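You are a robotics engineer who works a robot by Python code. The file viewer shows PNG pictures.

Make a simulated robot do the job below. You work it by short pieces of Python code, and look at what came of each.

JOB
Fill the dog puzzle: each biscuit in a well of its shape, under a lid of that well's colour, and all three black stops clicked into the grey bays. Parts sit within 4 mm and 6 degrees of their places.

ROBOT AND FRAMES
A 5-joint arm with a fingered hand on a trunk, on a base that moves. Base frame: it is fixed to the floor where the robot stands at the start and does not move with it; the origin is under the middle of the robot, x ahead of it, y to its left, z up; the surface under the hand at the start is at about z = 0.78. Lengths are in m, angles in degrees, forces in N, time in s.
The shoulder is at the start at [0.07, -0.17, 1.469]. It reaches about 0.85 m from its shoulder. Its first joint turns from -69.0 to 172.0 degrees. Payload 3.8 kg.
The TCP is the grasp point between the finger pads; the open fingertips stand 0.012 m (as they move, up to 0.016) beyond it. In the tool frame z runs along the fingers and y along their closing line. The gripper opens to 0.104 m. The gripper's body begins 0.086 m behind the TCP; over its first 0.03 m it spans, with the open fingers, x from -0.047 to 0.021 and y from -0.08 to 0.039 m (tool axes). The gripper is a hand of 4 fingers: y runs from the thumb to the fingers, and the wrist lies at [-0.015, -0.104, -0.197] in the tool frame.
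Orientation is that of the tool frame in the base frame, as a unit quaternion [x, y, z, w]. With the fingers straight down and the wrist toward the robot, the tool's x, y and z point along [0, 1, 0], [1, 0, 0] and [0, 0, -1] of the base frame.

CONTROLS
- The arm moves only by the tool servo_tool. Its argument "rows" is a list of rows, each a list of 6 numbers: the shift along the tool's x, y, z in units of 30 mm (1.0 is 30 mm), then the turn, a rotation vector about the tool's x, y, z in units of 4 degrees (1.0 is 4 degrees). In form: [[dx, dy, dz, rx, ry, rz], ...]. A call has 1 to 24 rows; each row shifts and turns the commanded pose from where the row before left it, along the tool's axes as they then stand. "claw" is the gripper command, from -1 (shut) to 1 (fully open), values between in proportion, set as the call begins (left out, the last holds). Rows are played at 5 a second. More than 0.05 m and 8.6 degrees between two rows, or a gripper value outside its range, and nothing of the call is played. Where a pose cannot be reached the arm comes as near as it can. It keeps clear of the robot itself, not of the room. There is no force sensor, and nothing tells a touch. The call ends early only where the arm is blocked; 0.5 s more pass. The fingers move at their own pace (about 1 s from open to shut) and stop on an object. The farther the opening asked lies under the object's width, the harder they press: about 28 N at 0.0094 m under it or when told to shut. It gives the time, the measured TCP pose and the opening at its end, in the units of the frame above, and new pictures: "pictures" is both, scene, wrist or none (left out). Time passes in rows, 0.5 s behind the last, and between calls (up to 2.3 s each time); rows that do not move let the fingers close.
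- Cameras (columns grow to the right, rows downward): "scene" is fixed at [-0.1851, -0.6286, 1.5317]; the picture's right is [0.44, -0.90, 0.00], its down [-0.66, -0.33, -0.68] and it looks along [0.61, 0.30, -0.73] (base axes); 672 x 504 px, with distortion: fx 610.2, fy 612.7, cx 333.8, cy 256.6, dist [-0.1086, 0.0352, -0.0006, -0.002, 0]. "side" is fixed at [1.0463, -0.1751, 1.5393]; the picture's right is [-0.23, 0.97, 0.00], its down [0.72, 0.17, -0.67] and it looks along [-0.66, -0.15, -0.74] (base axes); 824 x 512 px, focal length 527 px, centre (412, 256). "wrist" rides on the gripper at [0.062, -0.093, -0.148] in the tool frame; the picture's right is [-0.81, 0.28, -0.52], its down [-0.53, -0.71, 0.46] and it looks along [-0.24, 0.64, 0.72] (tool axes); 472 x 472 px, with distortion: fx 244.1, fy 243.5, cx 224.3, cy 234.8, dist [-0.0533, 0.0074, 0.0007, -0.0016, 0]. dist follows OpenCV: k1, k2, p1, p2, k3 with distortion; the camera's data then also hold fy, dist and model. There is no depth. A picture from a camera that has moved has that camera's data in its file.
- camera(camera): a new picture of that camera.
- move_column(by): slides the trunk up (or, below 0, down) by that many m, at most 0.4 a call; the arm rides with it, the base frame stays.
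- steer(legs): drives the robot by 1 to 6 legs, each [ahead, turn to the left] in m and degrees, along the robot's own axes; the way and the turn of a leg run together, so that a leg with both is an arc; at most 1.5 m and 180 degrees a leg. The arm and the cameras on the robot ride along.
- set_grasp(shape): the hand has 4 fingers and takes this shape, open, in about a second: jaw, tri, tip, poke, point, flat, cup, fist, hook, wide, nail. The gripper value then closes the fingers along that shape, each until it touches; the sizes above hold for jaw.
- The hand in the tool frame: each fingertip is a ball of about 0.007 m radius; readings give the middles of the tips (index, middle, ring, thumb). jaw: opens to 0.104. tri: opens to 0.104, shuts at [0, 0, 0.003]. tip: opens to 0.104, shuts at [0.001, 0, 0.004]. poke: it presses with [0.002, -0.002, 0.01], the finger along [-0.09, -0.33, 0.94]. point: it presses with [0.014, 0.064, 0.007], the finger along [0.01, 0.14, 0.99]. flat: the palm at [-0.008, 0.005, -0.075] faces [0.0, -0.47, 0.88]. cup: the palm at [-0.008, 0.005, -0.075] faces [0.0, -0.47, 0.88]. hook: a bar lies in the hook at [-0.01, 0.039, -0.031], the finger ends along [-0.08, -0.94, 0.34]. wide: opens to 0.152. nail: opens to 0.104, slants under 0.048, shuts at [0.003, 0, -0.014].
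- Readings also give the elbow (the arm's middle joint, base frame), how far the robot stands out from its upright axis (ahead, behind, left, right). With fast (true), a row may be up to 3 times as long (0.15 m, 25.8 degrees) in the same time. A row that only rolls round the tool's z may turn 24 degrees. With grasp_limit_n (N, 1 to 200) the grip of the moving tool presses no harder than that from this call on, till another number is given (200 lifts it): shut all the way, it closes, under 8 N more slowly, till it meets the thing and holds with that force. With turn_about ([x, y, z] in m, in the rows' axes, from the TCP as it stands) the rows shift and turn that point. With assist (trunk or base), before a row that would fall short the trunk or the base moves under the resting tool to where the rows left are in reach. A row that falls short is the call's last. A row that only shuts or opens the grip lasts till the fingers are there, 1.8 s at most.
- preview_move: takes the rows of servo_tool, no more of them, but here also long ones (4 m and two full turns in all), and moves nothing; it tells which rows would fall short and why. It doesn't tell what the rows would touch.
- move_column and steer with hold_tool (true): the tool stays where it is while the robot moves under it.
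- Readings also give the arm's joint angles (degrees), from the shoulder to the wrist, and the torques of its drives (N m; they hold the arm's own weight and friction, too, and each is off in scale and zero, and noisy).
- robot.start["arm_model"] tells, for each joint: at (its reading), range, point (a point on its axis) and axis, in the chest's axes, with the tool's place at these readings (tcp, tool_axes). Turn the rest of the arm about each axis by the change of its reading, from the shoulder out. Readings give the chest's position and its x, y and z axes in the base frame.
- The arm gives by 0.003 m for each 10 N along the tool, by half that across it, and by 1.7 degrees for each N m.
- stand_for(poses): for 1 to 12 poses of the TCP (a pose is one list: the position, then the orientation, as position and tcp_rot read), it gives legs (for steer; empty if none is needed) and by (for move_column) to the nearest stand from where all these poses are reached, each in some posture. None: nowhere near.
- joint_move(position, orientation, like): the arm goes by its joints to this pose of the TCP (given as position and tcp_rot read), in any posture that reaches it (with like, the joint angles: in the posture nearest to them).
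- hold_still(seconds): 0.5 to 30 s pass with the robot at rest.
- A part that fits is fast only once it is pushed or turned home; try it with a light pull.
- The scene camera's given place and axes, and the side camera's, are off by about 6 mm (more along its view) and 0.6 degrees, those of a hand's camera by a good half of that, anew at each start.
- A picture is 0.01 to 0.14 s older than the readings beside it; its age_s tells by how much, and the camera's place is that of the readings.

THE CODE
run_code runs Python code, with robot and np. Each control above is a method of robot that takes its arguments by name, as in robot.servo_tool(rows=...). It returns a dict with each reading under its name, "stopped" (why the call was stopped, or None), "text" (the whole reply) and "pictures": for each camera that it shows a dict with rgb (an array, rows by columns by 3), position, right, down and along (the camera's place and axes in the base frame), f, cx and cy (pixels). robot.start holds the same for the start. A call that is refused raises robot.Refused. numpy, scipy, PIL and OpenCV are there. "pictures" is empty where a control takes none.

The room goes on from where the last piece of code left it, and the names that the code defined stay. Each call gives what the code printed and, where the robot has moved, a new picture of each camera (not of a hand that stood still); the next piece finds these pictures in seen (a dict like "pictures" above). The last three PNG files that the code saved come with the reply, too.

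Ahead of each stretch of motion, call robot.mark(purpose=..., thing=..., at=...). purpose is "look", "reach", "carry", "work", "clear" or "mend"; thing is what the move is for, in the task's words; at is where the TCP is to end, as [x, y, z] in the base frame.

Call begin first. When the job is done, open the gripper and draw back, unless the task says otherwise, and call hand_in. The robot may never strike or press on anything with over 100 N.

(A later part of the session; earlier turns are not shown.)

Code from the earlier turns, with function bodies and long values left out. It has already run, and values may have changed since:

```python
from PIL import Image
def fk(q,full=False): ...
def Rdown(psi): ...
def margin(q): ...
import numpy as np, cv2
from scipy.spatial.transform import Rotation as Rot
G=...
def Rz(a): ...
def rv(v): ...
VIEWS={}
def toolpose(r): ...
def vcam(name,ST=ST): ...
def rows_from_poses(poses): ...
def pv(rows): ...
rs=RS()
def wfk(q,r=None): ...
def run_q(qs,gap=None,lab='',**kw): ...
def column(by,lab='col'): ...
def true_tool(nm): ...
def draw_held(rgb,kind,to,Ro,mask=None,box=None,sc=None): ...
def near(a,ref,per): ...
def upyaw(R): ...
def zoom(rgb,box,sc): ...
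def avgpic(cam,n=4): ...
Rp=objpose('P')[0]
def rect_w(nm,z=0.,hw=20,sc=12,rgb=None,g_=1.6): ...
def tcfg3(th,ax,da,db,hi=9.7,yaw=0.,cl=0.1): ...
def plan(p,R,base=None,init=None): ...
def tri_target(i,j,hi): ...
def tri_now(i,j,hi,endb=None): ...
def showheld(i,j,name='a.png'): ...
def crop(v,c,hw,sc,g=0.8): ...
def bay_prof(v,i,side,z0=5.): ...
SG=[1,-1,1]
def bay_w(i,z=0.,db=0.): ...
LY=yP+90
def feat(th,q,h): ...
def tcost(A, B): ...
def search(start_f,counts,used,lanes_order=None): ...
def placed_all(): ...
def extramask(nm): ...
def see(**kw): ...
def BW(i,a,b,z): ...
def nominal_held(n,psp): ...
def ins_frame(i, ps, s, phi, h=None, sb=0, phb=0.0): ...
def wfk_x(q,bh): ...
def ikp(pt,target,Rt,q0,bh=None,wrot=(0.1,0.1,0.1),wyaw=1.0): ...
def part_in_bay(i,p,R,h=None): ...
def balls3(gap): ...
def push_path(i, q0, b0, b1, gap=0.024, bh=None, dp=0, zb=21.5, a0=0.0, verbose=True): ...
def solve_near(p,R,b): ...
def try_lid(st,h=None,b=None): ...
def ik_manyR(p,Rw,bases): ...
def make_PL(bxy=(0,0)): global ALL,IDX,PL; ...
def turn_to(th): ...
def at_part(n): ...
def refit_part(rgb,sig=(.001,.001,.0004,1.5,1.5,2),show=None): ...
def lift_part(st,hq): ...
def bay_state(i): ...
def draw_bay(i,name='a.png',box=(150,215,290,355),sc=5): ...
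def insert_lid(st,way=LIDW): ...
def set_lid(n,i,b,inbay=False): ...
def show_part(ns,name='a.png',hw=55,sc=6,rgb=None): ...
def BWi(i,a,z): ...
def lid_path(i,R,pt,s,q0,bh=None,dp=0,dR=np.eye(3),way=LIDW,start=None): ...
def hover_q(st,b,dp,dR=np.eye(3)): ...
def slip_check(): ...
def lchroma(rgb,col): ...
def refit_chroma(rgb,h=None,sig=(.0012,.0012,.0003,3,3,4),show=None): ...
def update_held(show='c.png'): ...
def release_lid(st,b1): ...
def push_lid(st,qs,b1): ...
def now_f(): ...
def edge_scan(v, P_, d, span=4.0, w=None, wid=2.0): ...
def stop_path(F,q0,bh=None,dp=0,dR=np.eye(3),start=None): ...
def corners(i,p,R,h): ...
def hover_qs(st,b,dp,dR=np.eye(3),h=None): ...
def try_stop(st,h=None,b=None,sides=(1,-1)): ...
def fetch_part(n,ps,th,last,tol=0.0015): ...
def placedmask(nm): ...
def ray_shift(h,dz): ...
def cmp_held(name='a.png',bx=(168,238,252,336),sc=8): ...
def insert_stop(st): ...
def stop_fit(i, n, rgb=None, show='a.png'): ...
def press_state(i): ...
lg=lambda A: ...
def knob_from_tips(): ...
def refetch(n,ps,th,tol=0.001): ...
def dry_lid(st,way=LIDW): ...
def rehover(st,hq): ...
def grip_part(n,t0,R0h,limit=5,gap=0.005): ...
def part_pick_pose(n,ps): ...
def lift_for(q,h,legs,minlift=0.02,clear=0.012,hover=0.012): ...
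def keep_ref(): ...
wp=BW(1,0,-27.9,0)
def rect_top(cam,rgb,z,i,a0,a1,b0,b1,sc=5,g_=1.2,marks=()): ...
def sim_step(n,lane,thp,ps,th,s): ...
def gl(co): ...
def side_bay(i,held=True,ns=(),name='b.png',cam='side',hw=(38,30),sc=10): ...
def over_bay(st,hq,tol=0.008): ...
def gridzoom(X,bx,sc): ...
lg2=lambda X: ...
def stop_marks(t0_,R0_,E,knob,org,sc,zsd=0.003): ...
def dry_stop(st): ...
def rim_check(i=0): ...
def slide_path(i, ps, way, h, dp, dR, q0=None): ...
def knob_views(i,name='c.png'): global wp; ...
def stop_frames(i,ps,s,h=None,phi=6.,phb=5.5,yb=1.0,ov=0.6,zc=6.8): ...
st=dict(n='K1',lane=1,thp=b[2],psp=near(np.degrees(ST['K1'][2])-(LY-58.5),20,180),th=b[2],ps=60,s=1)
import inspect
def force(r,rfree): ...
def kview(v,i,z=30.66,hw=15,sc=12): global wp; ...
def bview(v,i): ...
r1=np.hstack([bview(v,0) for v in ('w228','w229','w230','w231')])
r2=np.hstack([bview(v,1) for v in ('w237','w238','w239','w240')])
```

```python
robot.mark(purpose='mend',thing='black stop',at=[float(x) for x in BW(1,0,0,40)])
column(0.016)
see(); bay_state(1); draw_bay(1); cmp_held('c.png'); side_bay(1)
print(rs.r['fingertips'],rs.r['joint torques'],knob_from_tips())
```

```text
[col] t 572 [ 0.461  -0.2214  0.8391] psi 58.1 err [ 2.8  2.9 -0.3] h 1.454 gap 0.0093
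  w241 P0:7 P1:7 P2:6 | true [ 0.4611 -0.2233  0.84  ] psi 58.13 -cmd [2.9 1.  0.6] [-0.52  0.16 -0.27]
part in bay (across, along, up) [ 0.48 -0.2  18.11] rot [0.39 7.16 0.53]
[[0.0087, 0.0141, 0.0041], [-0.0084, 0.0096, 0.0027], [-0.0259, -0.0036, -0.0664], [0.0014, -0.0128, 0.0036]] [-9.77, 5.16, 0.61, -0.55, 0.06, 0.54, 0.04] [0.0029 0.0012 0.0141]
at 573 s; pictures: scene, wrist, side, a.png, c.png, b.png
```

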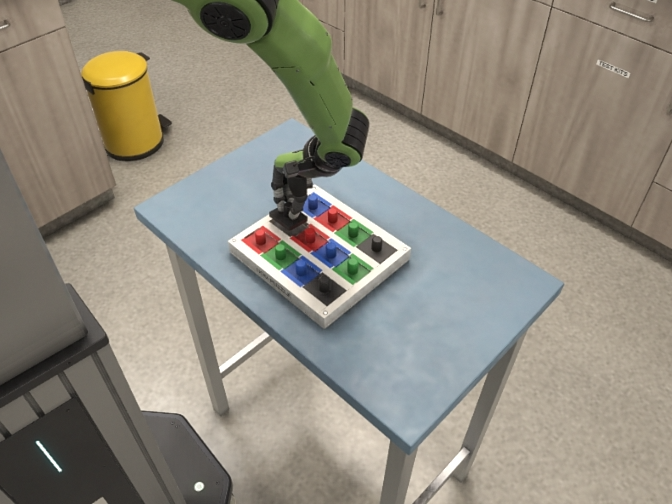

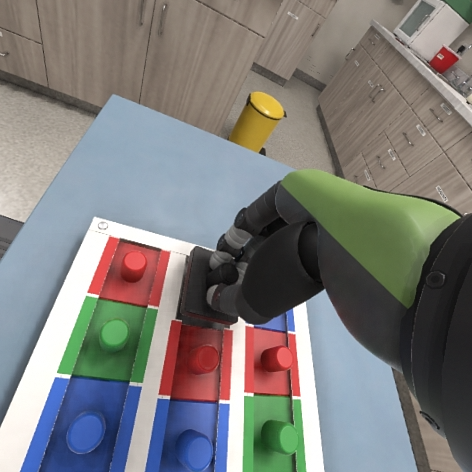

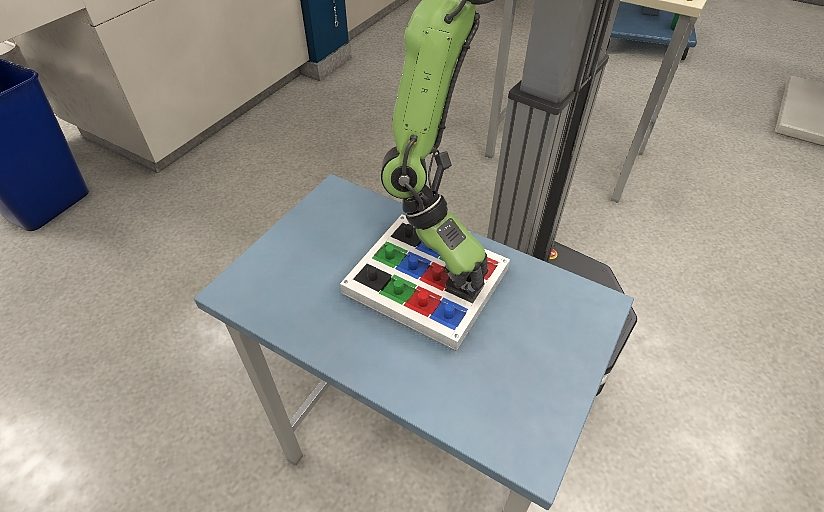

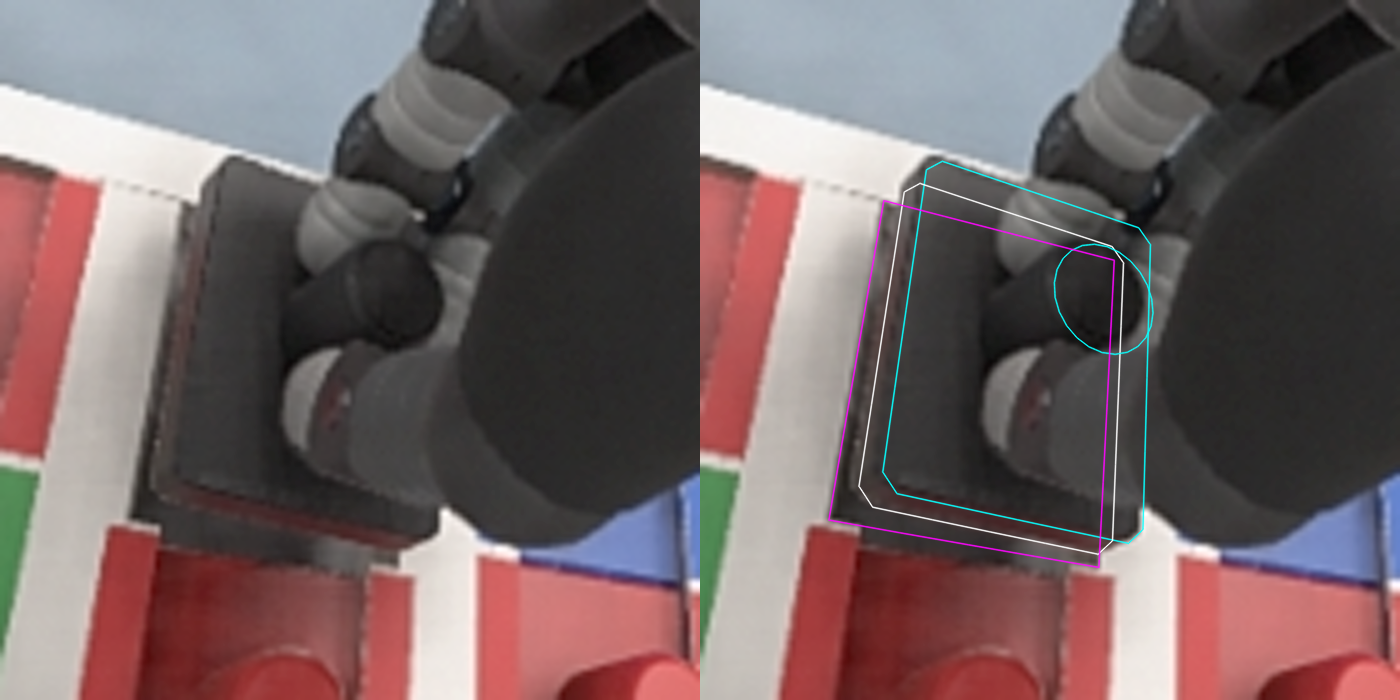

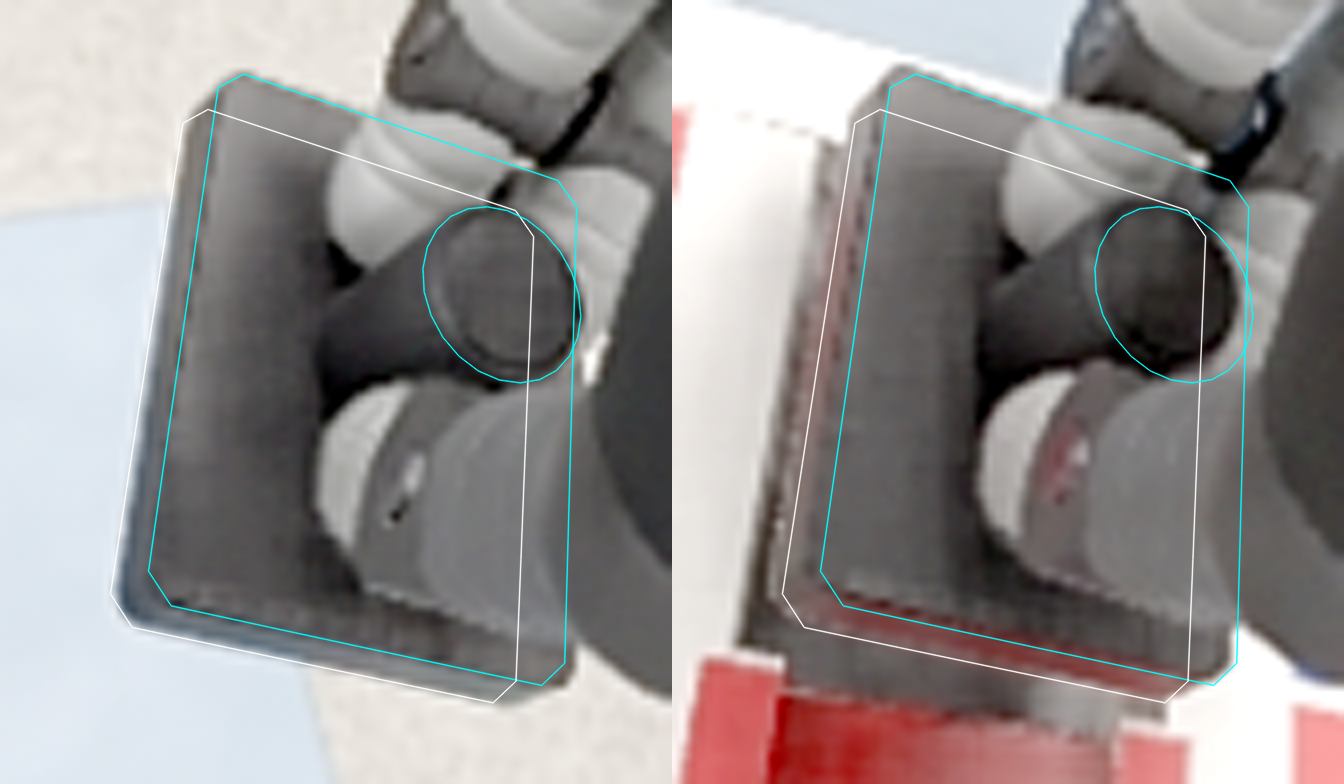

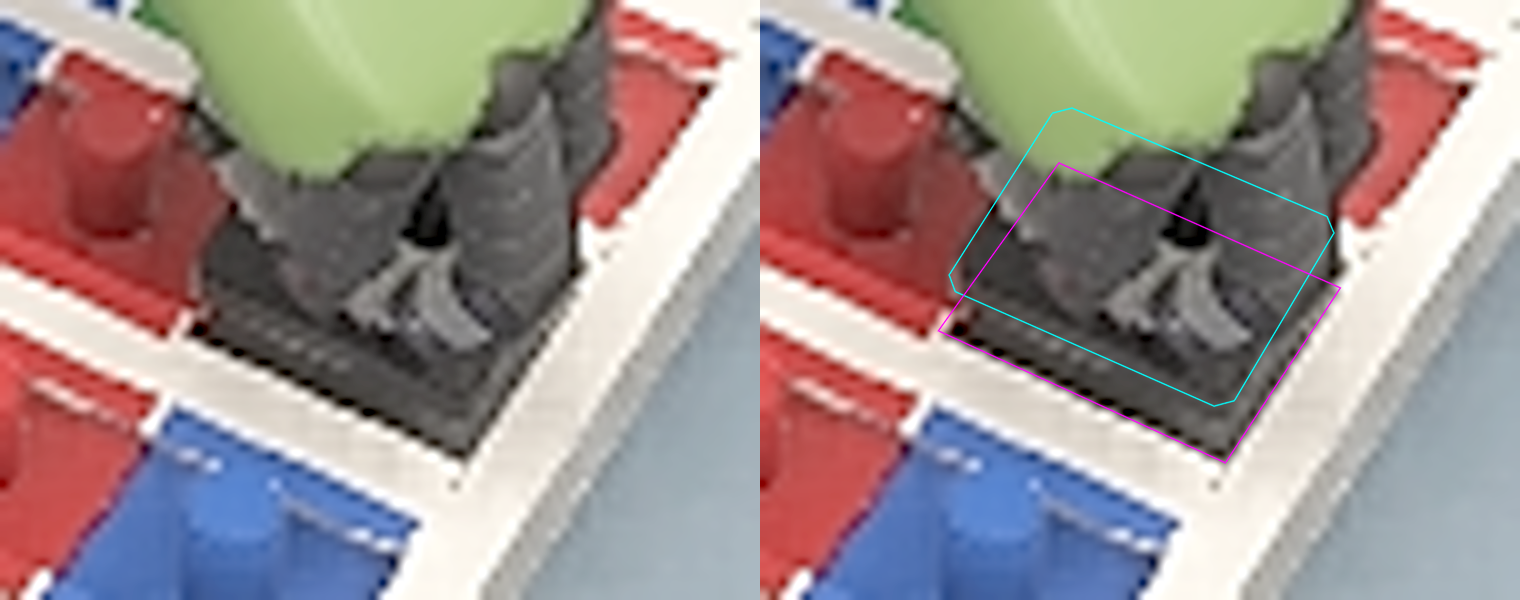

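```python
A_now=avgpic('wrist',16)
bx=(172,240,248,332); sc=12
im=np.ascontiguousarray(zoom(lg2(A_now),bx,sc)); Image.fromarray(im).save('a.png'); print(im.shape)
```

```text
(1104, 912, 3)
at 573 s; pictures: a.png
```

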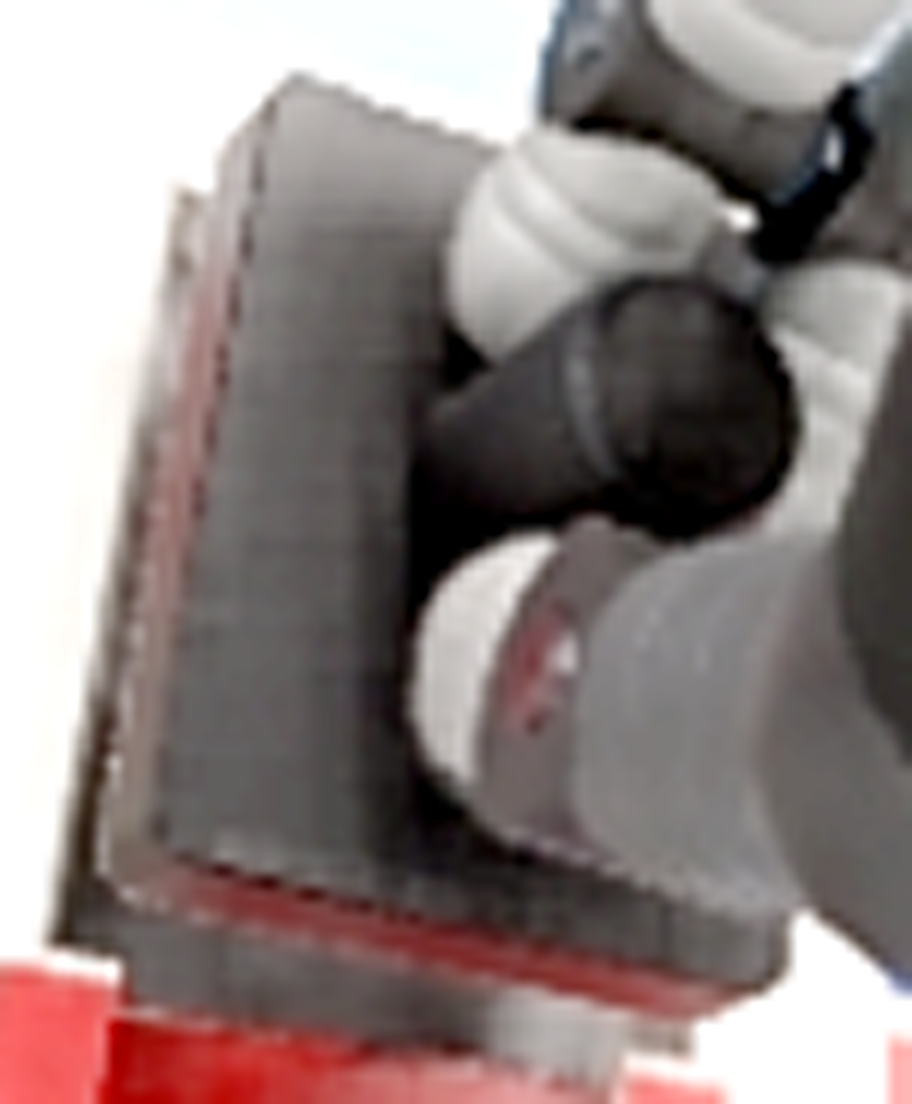

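```python
h=rs.held; tprev,Rprev=h['t'].copy(),h['R'].copy()
E=[(True,[(268,130),(257,178),(246,230),(235,290),(224,370),(212,440),(201,505),(186,600),(172,690),(162,770)],1.0),
   (True,[(212,866),(262,878),(312,892),(360,903),(415,916),(470,930),(530,943),(590,957),(650,972)],1.0),
   (True,[(320,86),(360,101),(410,119),(450,132),(490,148)],1.0),
   (True,[(789,925),(788,950)],0.7),
   (False,[(216,190),(112,770),(105,830)],0.4),
   (False,[(180,918),(300,945),(500,992),(640,1020)],0.4)]
t1,R1=stop_marks(h['t'],h['R'],E,(695,395),bx[:2],sc,zsd=0.0015)
pT,RT=true_tool(rs.view); hh=dict(h,t=t1,R=R1); print([np.round(x,2) for x in part_in_bay(1,pT,RT,hh)]); print(np.round(corners(1,pT,RT,hh),1).tolist())
tref=tprev-np.array([0.81,-0.28,0.52])*0.0003
Image.fromarray(np.hstack([draw_held(lg2(rs.rgb_l),'stop',tref,Rprev,box=bx,sc=9),draw_held(lg2(A_now),'stop',t1,R1,box=bx,sc=9)])).save('a.png')
```

```text
t [ 1.52  1.8  21.86] rot change [ 2.06 -0.67  1.52] sd [0.33 0.41 0.56] [0.62 0.72 0.61] res [-0.5 -0.1  0.1  0.3  0.1  0.2  0.2  0.2  0.2 -0.1 -0.3 -0.3 -0.1 -0.2 -0.3 -0.2 -0.4 -0.5 -0.5  0.2  0.2  0.2 -0.   0.2 -0.   0.  -0.5 -0.1 -0.3  0.2  0.1
  0.1 -0.2 -0.2 -0.6 -1.1  1.4 -0.6  0.4 -0.1  0.3]
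[array([-0.81, -0.7 , 19.22]), array([-1.9 ,  7.02, -0.81])]
[[21.1, 26.2, 15.6], [20.4, -28.3, 17.5], [-22.0, 26.9, 20.9], [-22.7, -27.6, 22.8]]
at 573 s; pictures: a.png
```

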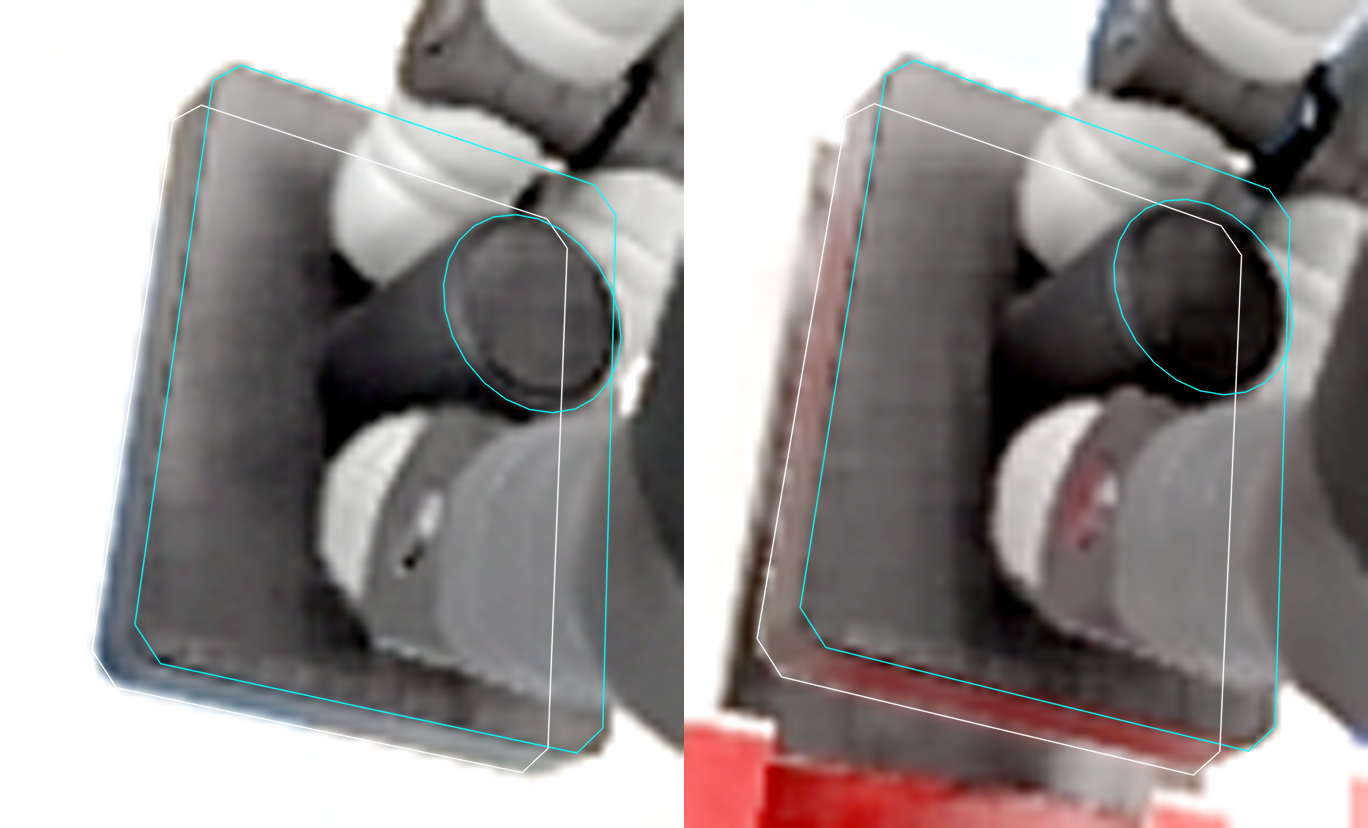

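```python
t1,R1=stop_marks(h['t'],h['R'],E,(689,397),bx[:2],sc,zsd=0.0015)
h['t'],h['R']=t1,R1; rs.rgb_l=A_now
bay_state(1); print(np.round(corners(1,pT,RT,h),1).tolist())
side_bay(1); dry_stop(st); print(rs.dp,np.round(np.degrees(Rot.from_matrix(rs.dR).as_rotvec()),2))
```

```text
t [ 1.25  2.15 22.27] rot change [ 1.37 -1.35  1.53] sd [0.32 0.41 0.57] [0.62 0.72 0.61] res [-0.4 -0.1  0.1  0.3  0.   0.1  0.1  0.1 -0.  -0.3 -0.5 -0.5 -0.3 -0.3 -0.4 -0.3 -0.4 -0.5 -0.4  0.   0.1  0.2  0.   0.3 -0.   0.  -0.3 -0.1 -0.3  0.3  0.2
  0.2 -0.1  0.  -0.7 -1.1  1.6 -0.3  0.2 -0.2  0.3]
part in bay (across, along, up) [-0.53 -0.42 18.76] rot [-1.4   6.19 -0.86]
[[21.4, 26.5, 15.7], [20.7, -28.0, 17.1], [-21.7, 27.2, 20.4], [-22.5, -27.3, 21.8]]
0 [-1.4  6.2 -0.9] [[21.4, 26.5, 15.7], [20.7, -28.0, 17.1], [-21.7, 27.2, 20.4], [-22.5, -27.3, 21.8]]
1 [-2.4  5.7 -0.9] [[21.2, 26.0, 13.2], [20.5, -28.5, 15.6], [-22.0, 26.7, 17.5], [-22.7, -27.8, 19.8]]
2 [-3.4  5.2 -0.9] [[20.9, 25.7, 11.0], [20.1, -28.7, 14.3], [-22.3, 26.6, 14.9], [-23.1, -27.9, 18.2]]
3 [-4.3  4.7 -1. ] [[20.6, 25.5, 8.8], [19.8, -28.8, 12.9], [-22.7, 26.4, 12.3], [-23.5, -28.0, 16.4]]
4 [-5.3  4.2 -1.1] [[20.2, 25.3, 6.5], [19.4, -29.0, 11.6], [-23.1, 26.3, 9.6], [-23.9, -28.0, 14.7]]
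7 [-5.2  3.9 -1.1] [[22.8, 27.9, 6.2], [22.0, -26.4, 11.2], [-20.5, 28.9, 9.1], [-21.3, -25.4, 14.1]]
10 [-0.7  4.  -0.6] [[22.8, 27.8, 6.0], [22.3, -26.8, 6.7], [-20.5, 28.2, 9.0], [-21.0, -26.3, 9.7]]
12 [-0.5  3.5 -0. ] [[23.0, 27.3, 5.5], [23.0, -27.2, 6.0], [-20.3, 27.4, 8.1], [-20.3, -27.2, 8.6]]
15 [-0.2  2.9 -0. ] [[22.4, 27.1, 2.1], [22.4, -27.4, 2.4], [-20.9, 27.1, 4.3], [-20.9, -27.4, 4.5]]
margin 9.8
best trunk 1.444 now 1.454
[0.0029 0.001  0.0006] [-0.52  0.16 -0.27]
at 573 s; pictures: b.png
```

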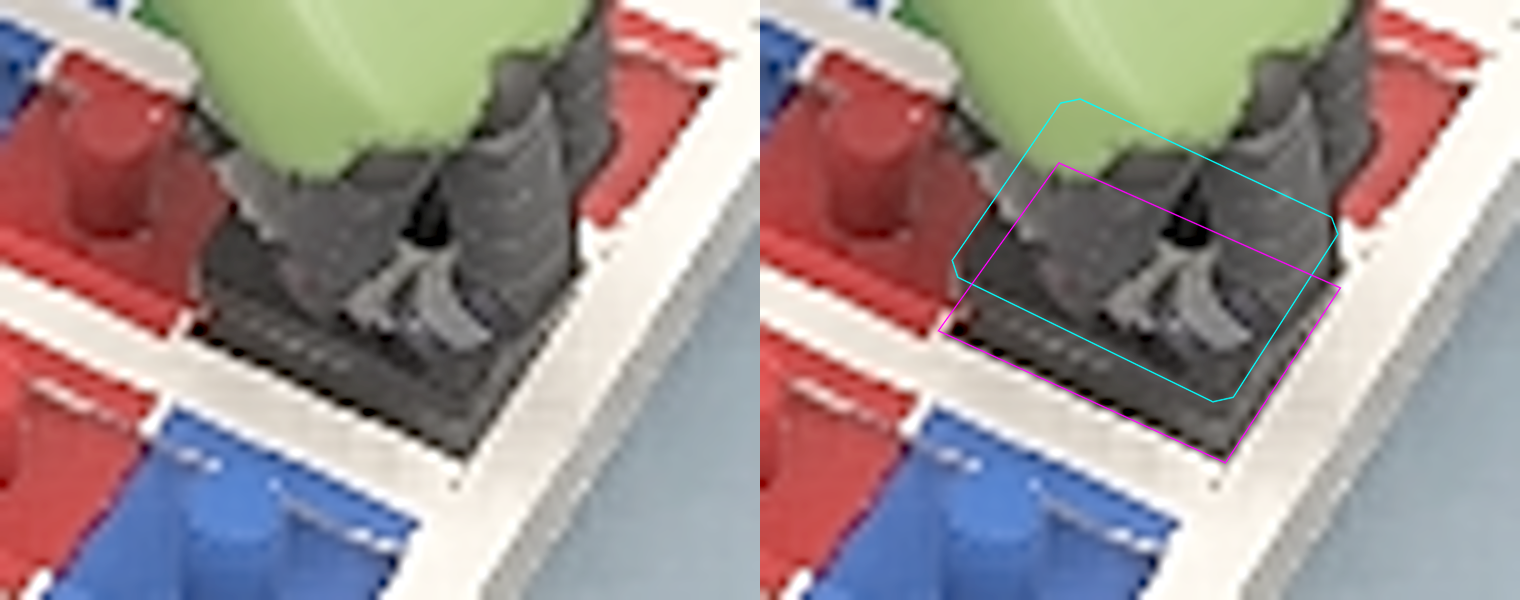

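```python
def frames2(i,ps,s,h,W):
    sb=-SG[i]; yw=near(LY,upyaw(Rdown(ps)@h['R']),180); out=[]
    for da,db,z,ph,pb,yy,n in W:
        Rl=Rp@rv(np.radians([-sb*pb,s*ph,0]))@Rz(np.radians(-s*sb*yy))@Rp.T; R=Rl@Rz(np.radians(yw))@h['R'].T
        pt=h['t']+R.T@Rl@Rp@[s*G['stW']/2,sb*G['stL']/2,0]; out.append((BW(i,s*(22.1+da),sb*(27.65+db),z),R,pt,n))
    return out
W_=((-1.4,-1.8,16,4.5,4.5,0.9,0),(-1.4,-1.8,7.8,4.5,4.5,0.9,3),(0.6,0.7,7.0,4.3,4.5,0.9,3),(0.6,0.6,6.5,4.2,0.6,0.5,3),(0.8,0.1,5.8,4.,0.3,0,2),(0.2,-0.1,2.4,3.2,0,0,3))
F=frames2(1,st['ps'],1,h,W_); pT,RT=true_tool(rs.view)
qs=stop_path(F,rs.q.copy(),None,rs.dp,rs.dR,start=(pT+RT@F[0][2],RT))
for k in range(len(qs)): p_,R_=wfk(qs[k]); print(k,np.round(part_in_bay(1,p_+rs.dp,rs.dR@R_)[1],1),np.round(corners(1,p_+rs.dp,rs.dR@R_,rs.held),1).tolist())
print(min(margin(q) for q in qs)); rows=rows_from_poses([fk(q) for q in qs]); print(pv(rows))
p_,R_=wfk(qs[-1]); print(np.round(np.array(rs.r['fingertips'])@(rs.dR@R_).T+p_+rs.dp,4))
print('aim - hand now',np.round((np.array(pv([[0]*6])[1])-(np.array(rs.r['fingertips'])@toolpose(rs.r)[1].T+toolpose(rs.r)[0]))*1000,1))
```

```text
0 [-1.4  6.2 -0.9] [[21.4, 26.5, 15.7], [20.7, -28.0, 17.1], [-21.7, 27.2, 20.4], [-22.5, -27.3, 21.8]]
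1 [-2.4  5.6 -0.9] [[21.3, 25.9, 12.8], [20.6, -28.5, 15.2], [-21.9, 26.7, 17.0], [-22.6, -27.8, 19.4]]
2 [-3.5  5.  -0.9] [[21.1, 25.7, 10.2], [20.4, -28.7, 13.5], [-22.2, 26.5, 13.9], [-22.9, -27.9, 17.2]]
3 [-4.5  4.3 -0.9] [[20.8, 25.5, 7.5], [20.1, -28.8, 11.9], [-22.4, 26.3, 10.8], [-23.1, -28.0, 15.1]]
4 [-4.5  4.2 -0.9] [[21.5, 26.3, 7.3], [20.8, -28.0, 11.6], [-21.8, 27.2, 10.4], [-22.5, -27.2, 14.7]]
5 [-4.5  4.1 -0.9] [[22.2, 27.2, 7.0], [21.5, -27.2, 11.3], [-21.1, 28.0, 10.1], [-21.8, -26.4, 14.4]]
6 [-4.5  4.  -0.9] [[22.8, 28.0, 6.7], [22.1, -26.3, 11.0], [-20.5, 28.8, 9.7], [-21.2, -25.5, 14.0]]
7 [-3.2  4.1 -0.8] [[22.8, 28.0, 6.6], [22.2, -26.5, 9.6], [-20.5, 28.7, 9.6], [-21.1, -25.8, 12.7]]
8 [-1.9  4.1 -0.6] [[22.8, 28.0, 6.4], [22.3, -26.5, 8.2], [-20.5, 28.5, 9.5], [-21.0, -26.0, 11.3]]
9 [-0.6  4.  -0.5] [[22.8, 27.9, 6.2], [22.4, -26.6, 6.8], [-20.5, 28.3, 9.2], [-20.9, -26.2, 9.8]]
10 [-0.5  3.7 -0.3] [[22.9, 27.7, 5.9], [22.7, -26.8, 6.3], [-20.4, 27.9, 8.7], [-20.6, -26.6, 9.1]]
11 [-0.3  3.5 -0. ] [[23.0, 27.4, 5.5], [23.1, -27.1, 5.8], [-20.3, 27.4, 8.1], [-20.3, -27.1, 8.4]]
12 [-0.2  3.2 -0. ] [[22.8, 27.4, 4.4], [22.8, -27.2, 4.6], [-20.5, 27.4, 6.8], [-20.5, -27.2, 7.1]]
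13 [-0.1  3.  -0. ] [[22.6, 27.3, 3.2], [22.6, -27.2, 3.4], [-20.7, 27.3, 5.5], [-20.7, -27.2, 5.7]]
14 [-0.   2.8  0. ] [[22.4, 27.2, 2.1], [22.4, -27.3, 2.1], [-20.9, 27.2, 4.3], [-20.9, -27.3, 4.3]]
10.195705840132916
('every row is in reach', [[0.46, -0.206, 0.821], [0.474, -0.218, 0.821], [0.486, -0.242, 0.888], [0.454, -0.232, 0.822]])
[[ 0.4606 -0.2066  0.8214]
 [ 0.473  -0.2193  0.8212]
 [ 0.4862 -0.2432  0.8884]
 [ 0.453  -0.2334  0.8211]]
aim - hand now [[-0.1  0.7  0.1]
 [ 1.8  0.5 -1. ]
 [ 0.7  0.2 -0.4]
 [ 1.9  1.4  0.8]]
at 573 s; pictures: scene, wrist, side
```

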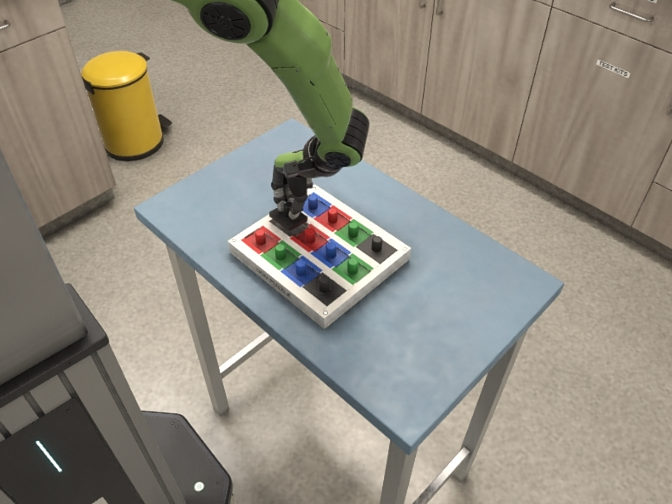

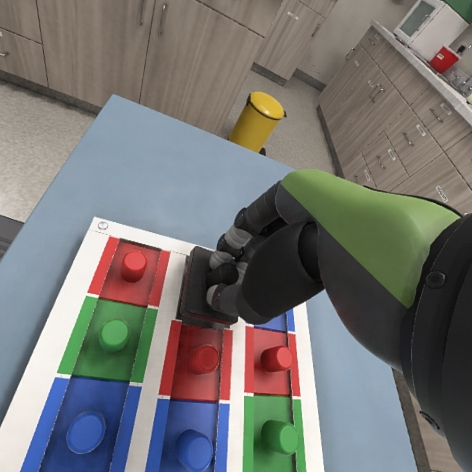

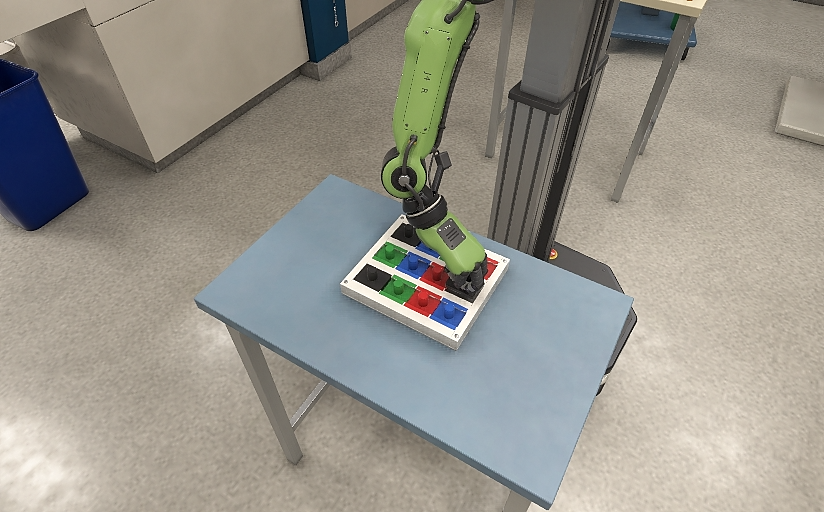

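```python
robot.mark(purpose='carry',thing='black stop',at=[float(x) for x in BW(1,0,0,26)])
rs.dp_free=rs.dp.copy(); rs.dR_free=rs.dR.copy(); rfree0=rs.r
run_q(qs,lab='insert'); see(); bay_state(1); print(np.round(corners(1,*true_tool(rs.view),rs.held),1).tolist()); draw_bay(1); cmp_held('b.png')
print(rs.r['fingertips'],rs.r['joint torques'],force(rs.r,rfree0))
print('arm gave',np.round(Rp.T@(rs.dp-rs.dp_free)*1000,1)); side_bay(1,name='c.png')
```

```text
[insert] t 576 [ 0.461  -0.2228  0.8251] psi 59.1 err [2.8 1.6 1.1] h 1.454 gap 0.0108
  w242 P0:7 P1:7 P2:6 | true [ 0.461  -0.2235  0.8249] psi 58.86 -cmd [2.8 0.9 1. ] [-0.69  0.29 -0.32]
part in bay (across, along, up) [ 0.72 -0.23  3.53] rot [-0.22  2.91 -0.06]
[[22.4, 27.0, 2.3], [22.4, -27.5, 2.5], [-20.9, 27.1, 4.5], [-21.0, -27.5, 4.7]]
[[0.0087, 0.0141, 0.0041], [-0.0099, 0.0101, 0.0021], [-0.0259, -0.0036, -0.0664], [0.0012, -0.0133, 0.0029]] [-9.46, 5.69, 0.89, -1.53, 0.1, 0.34, -0.1] (array([ 2.1, -1. , -2.3]), array([-0.15,  0.07,  0.33, -0.36,  0.03]))
arm gave [-0.  -0.1  0.3]
at 576 s; pictures: scene, wrist, side, a.png, b.png, c.png
```

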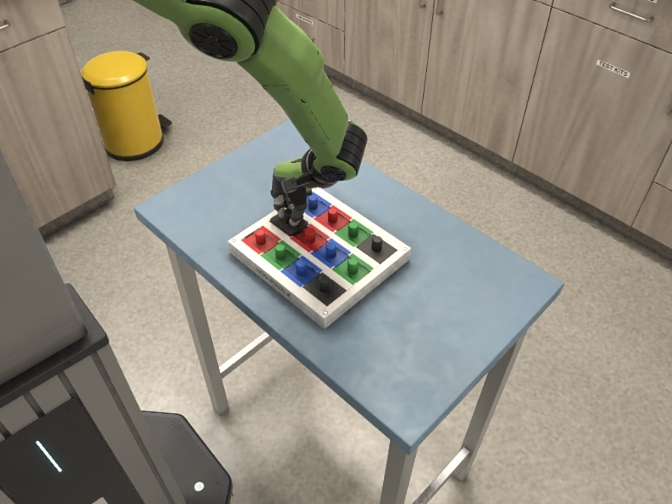

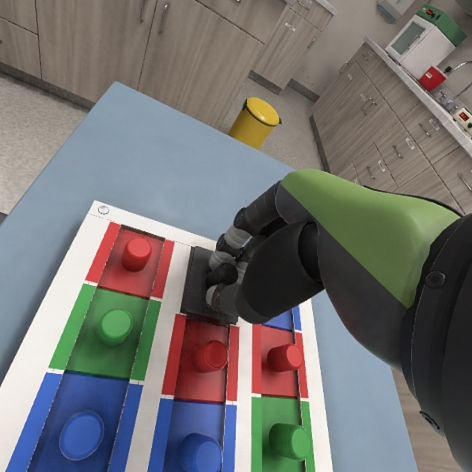

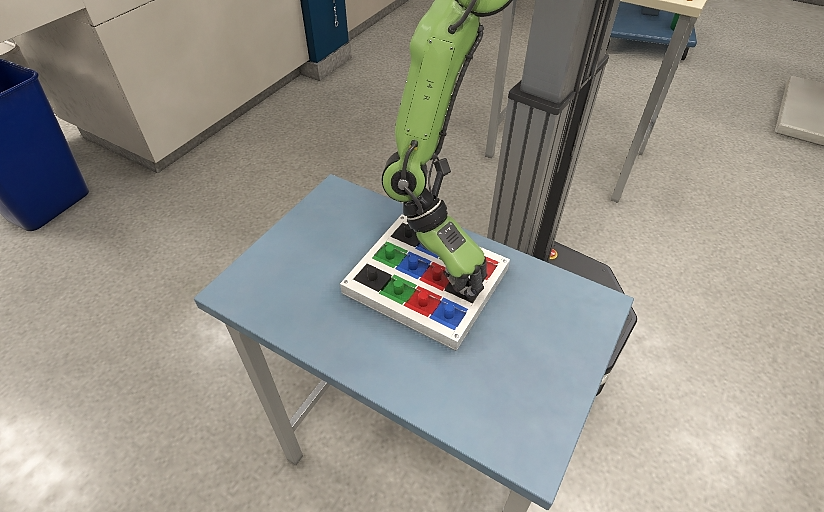

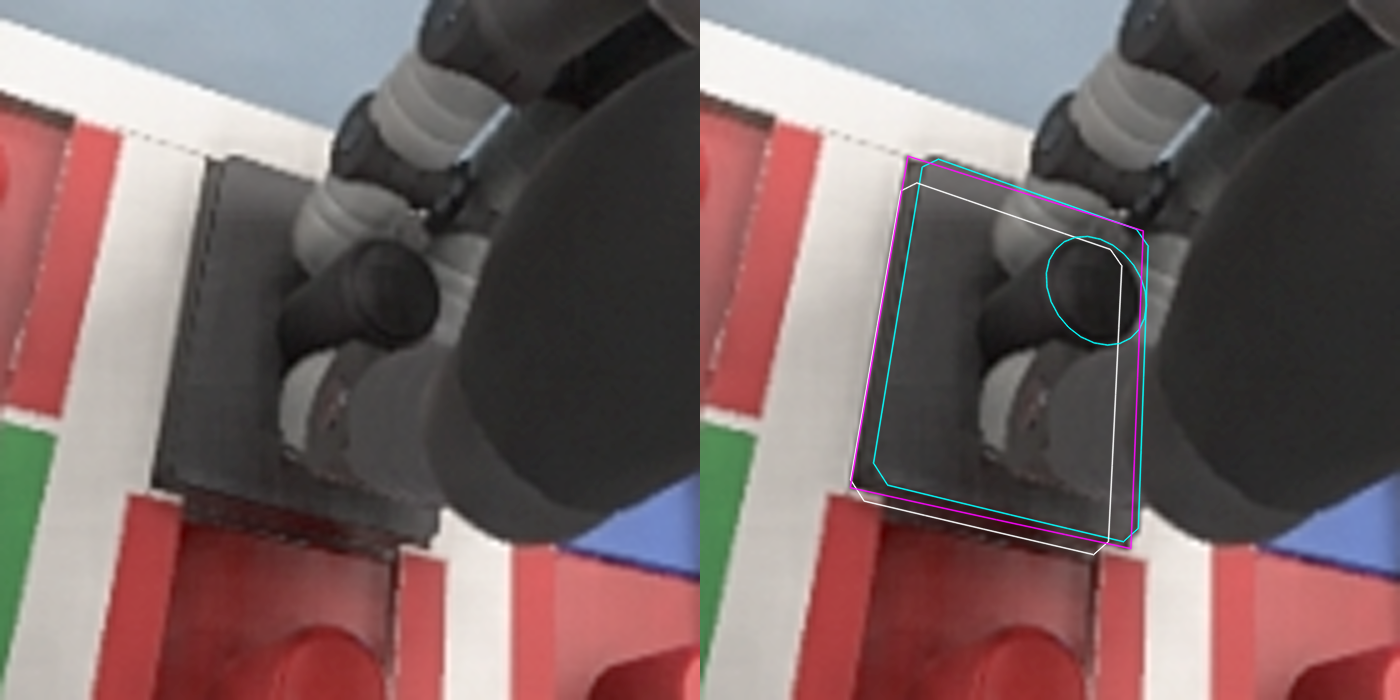

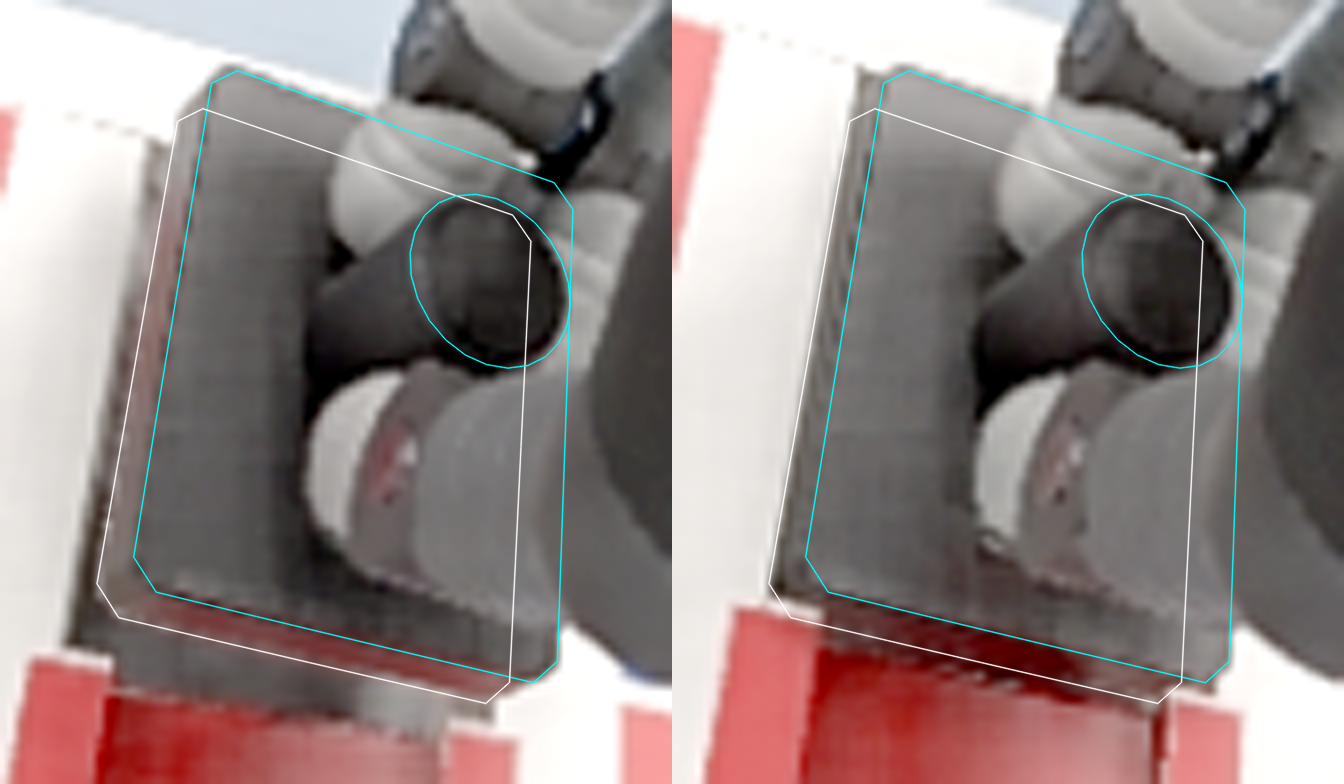

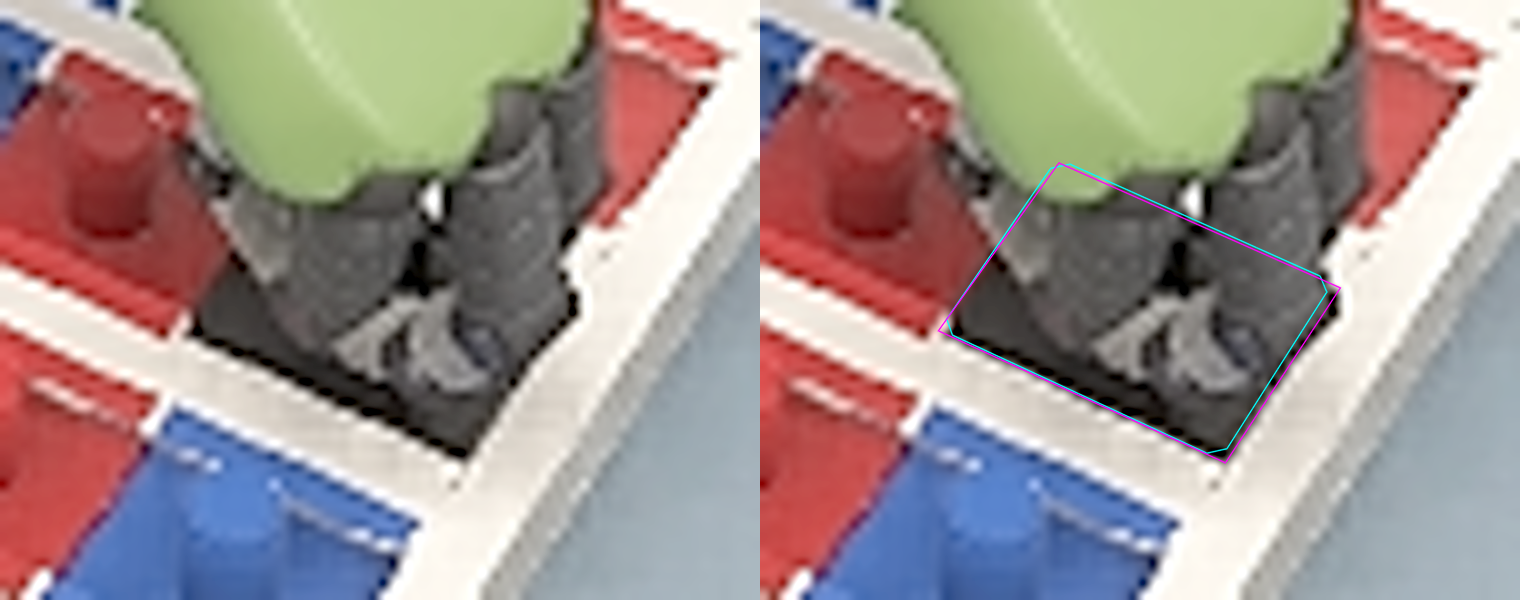

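```python
rs.dpf=rs.dp_free.copy()
robot.mark(purpose='work',thing='black stop',at=[float(x) for x in BW(1,0,0,20.5)])
column(-0.0132)
press_state(1); print(force(rs.r,rfree0)); stop_fit(1,'K1'); rs.kv=[]; knob_views(1)
```

```text
[col] t 577 [ 0.461  -0.2227  0.8193] psi 59.2 err [2.8 1.8 8.3] h 1.441 gap 0.0116
  w243 P0:7 P1:6 P2:6 | true [ 0.4609 -0.2233  0.8199] psi 59.05 -cmd [2.7 1.2 9. ] [-0.41  0.15 -0.13]
tcp over floor 20.61 arm gave (a,b,z) [-0.2  0.1  8.4] -> about 28 N [-4.88, 1.52, 0.63, -1.6, 0.04, -3.06, -0.76] [[9.4, 14.3, 4.2], [-8.3, 9.2, 2.2], [2.3, -12.4, 3.0]]
part in bay (across, along, up) [ 0.56  0.01 -1.44] rot [0.08 2.86 0.14]
(array([  7. ,  -0.5, -34.1]), array([-0.08,  0.04,  0.17, -0.21,  0.2 ]))
at 577 s; pictures: scene, wrist, side, a.png, c.png
```

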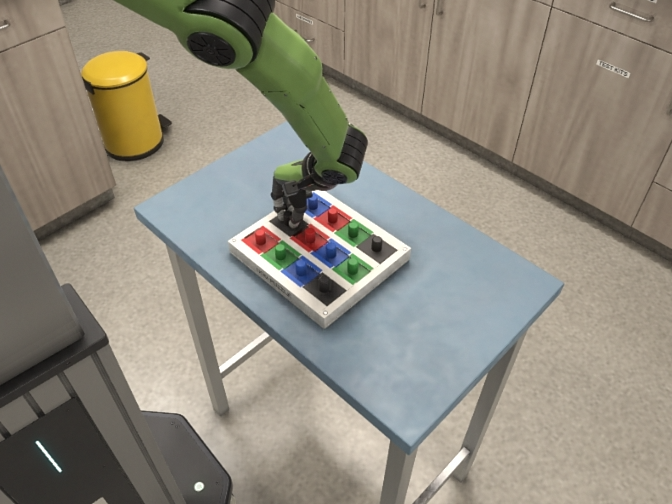

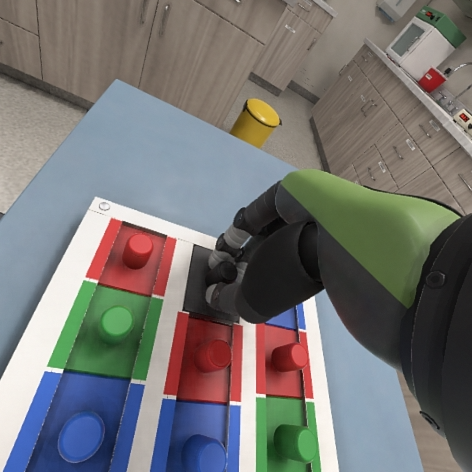

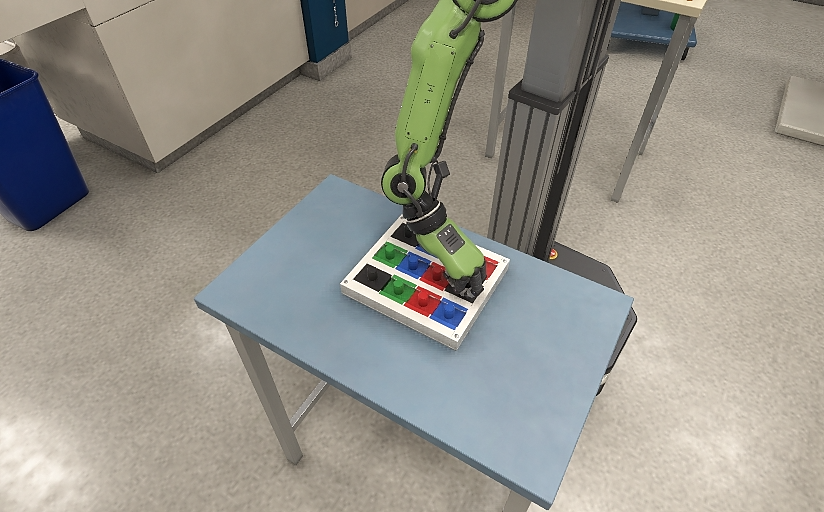

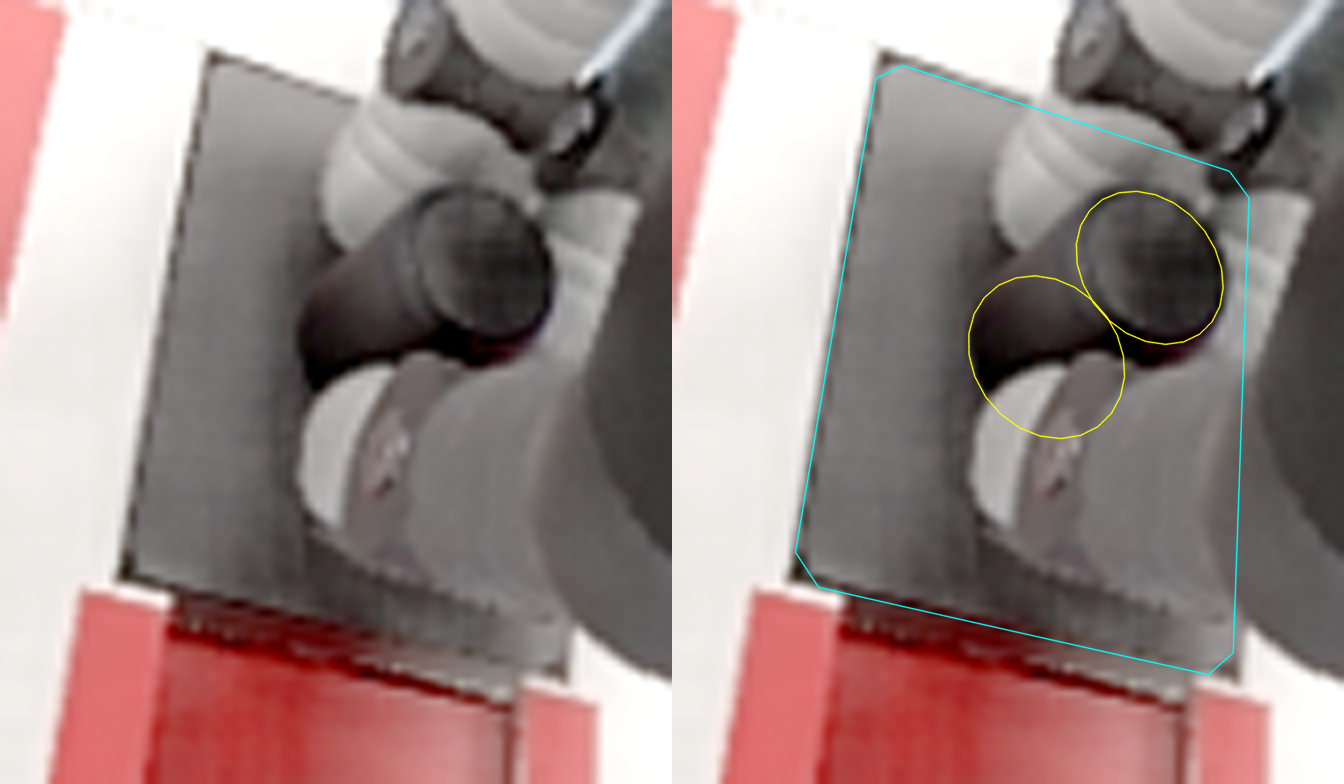

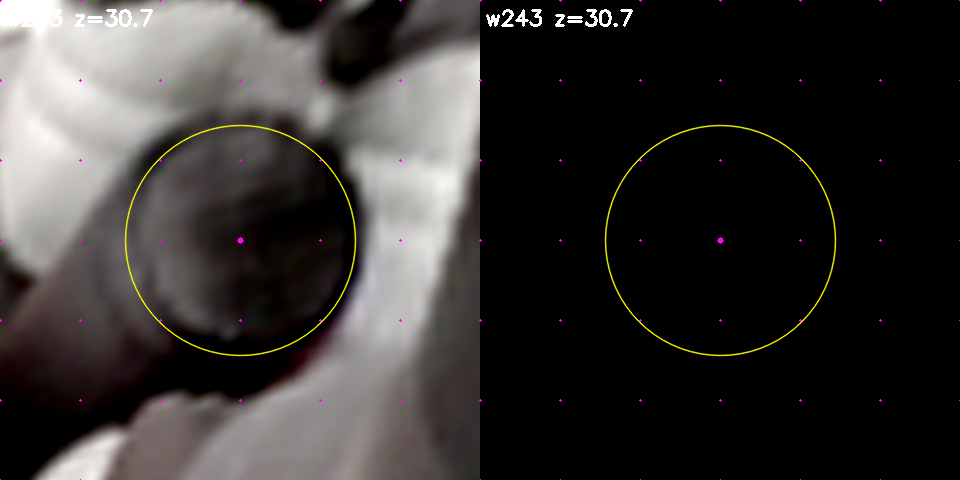

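```python
robot.mark(purpose='work',thing='black stop',at=[float(x) for x in BW(1,0,0,24)])
column(0.0120)
press_state(1); print(force(rs.r,rfree0)); stop_fit(1,'K1'); knob_views(1)
```

```text
[col] t 578 [ 0.4606 -0.2237  0.8214] psi 59.0 err [ 2.4  0.5 -1.6] h 1.453 gap 0.0085
  w244 P0:7 P1:6 P2:6 | true [ 0.4607 -0.2233  0.8215] psi 58.93 -cmd [ 2.5  0.9 -1.4] [-0.74  0.46 -0.26]
tcp over floor 22.19 arm gave (a,b,z) [-0.3 -0.2 -2.1] -> about -7 N [-11.54, 7.49, 0.82, -0.99, 0.01, 0.86, 0.04] [[10.2, 14.2, 4.8], [-8.9, 8.2, 3.1], [2.3, -12.4, 3.0]]
part in bay (across, along, up) [ 0.33 -0.2   0.13] rot [-0.33  3.05  0.01]
(array([ 0.6, -1.4,  9.6]), array([ 0.11, -0.05, -0.24,  0.24,  0.06]))
at 579 s; pictures: scene, wrist, side, a.png, c.png
```

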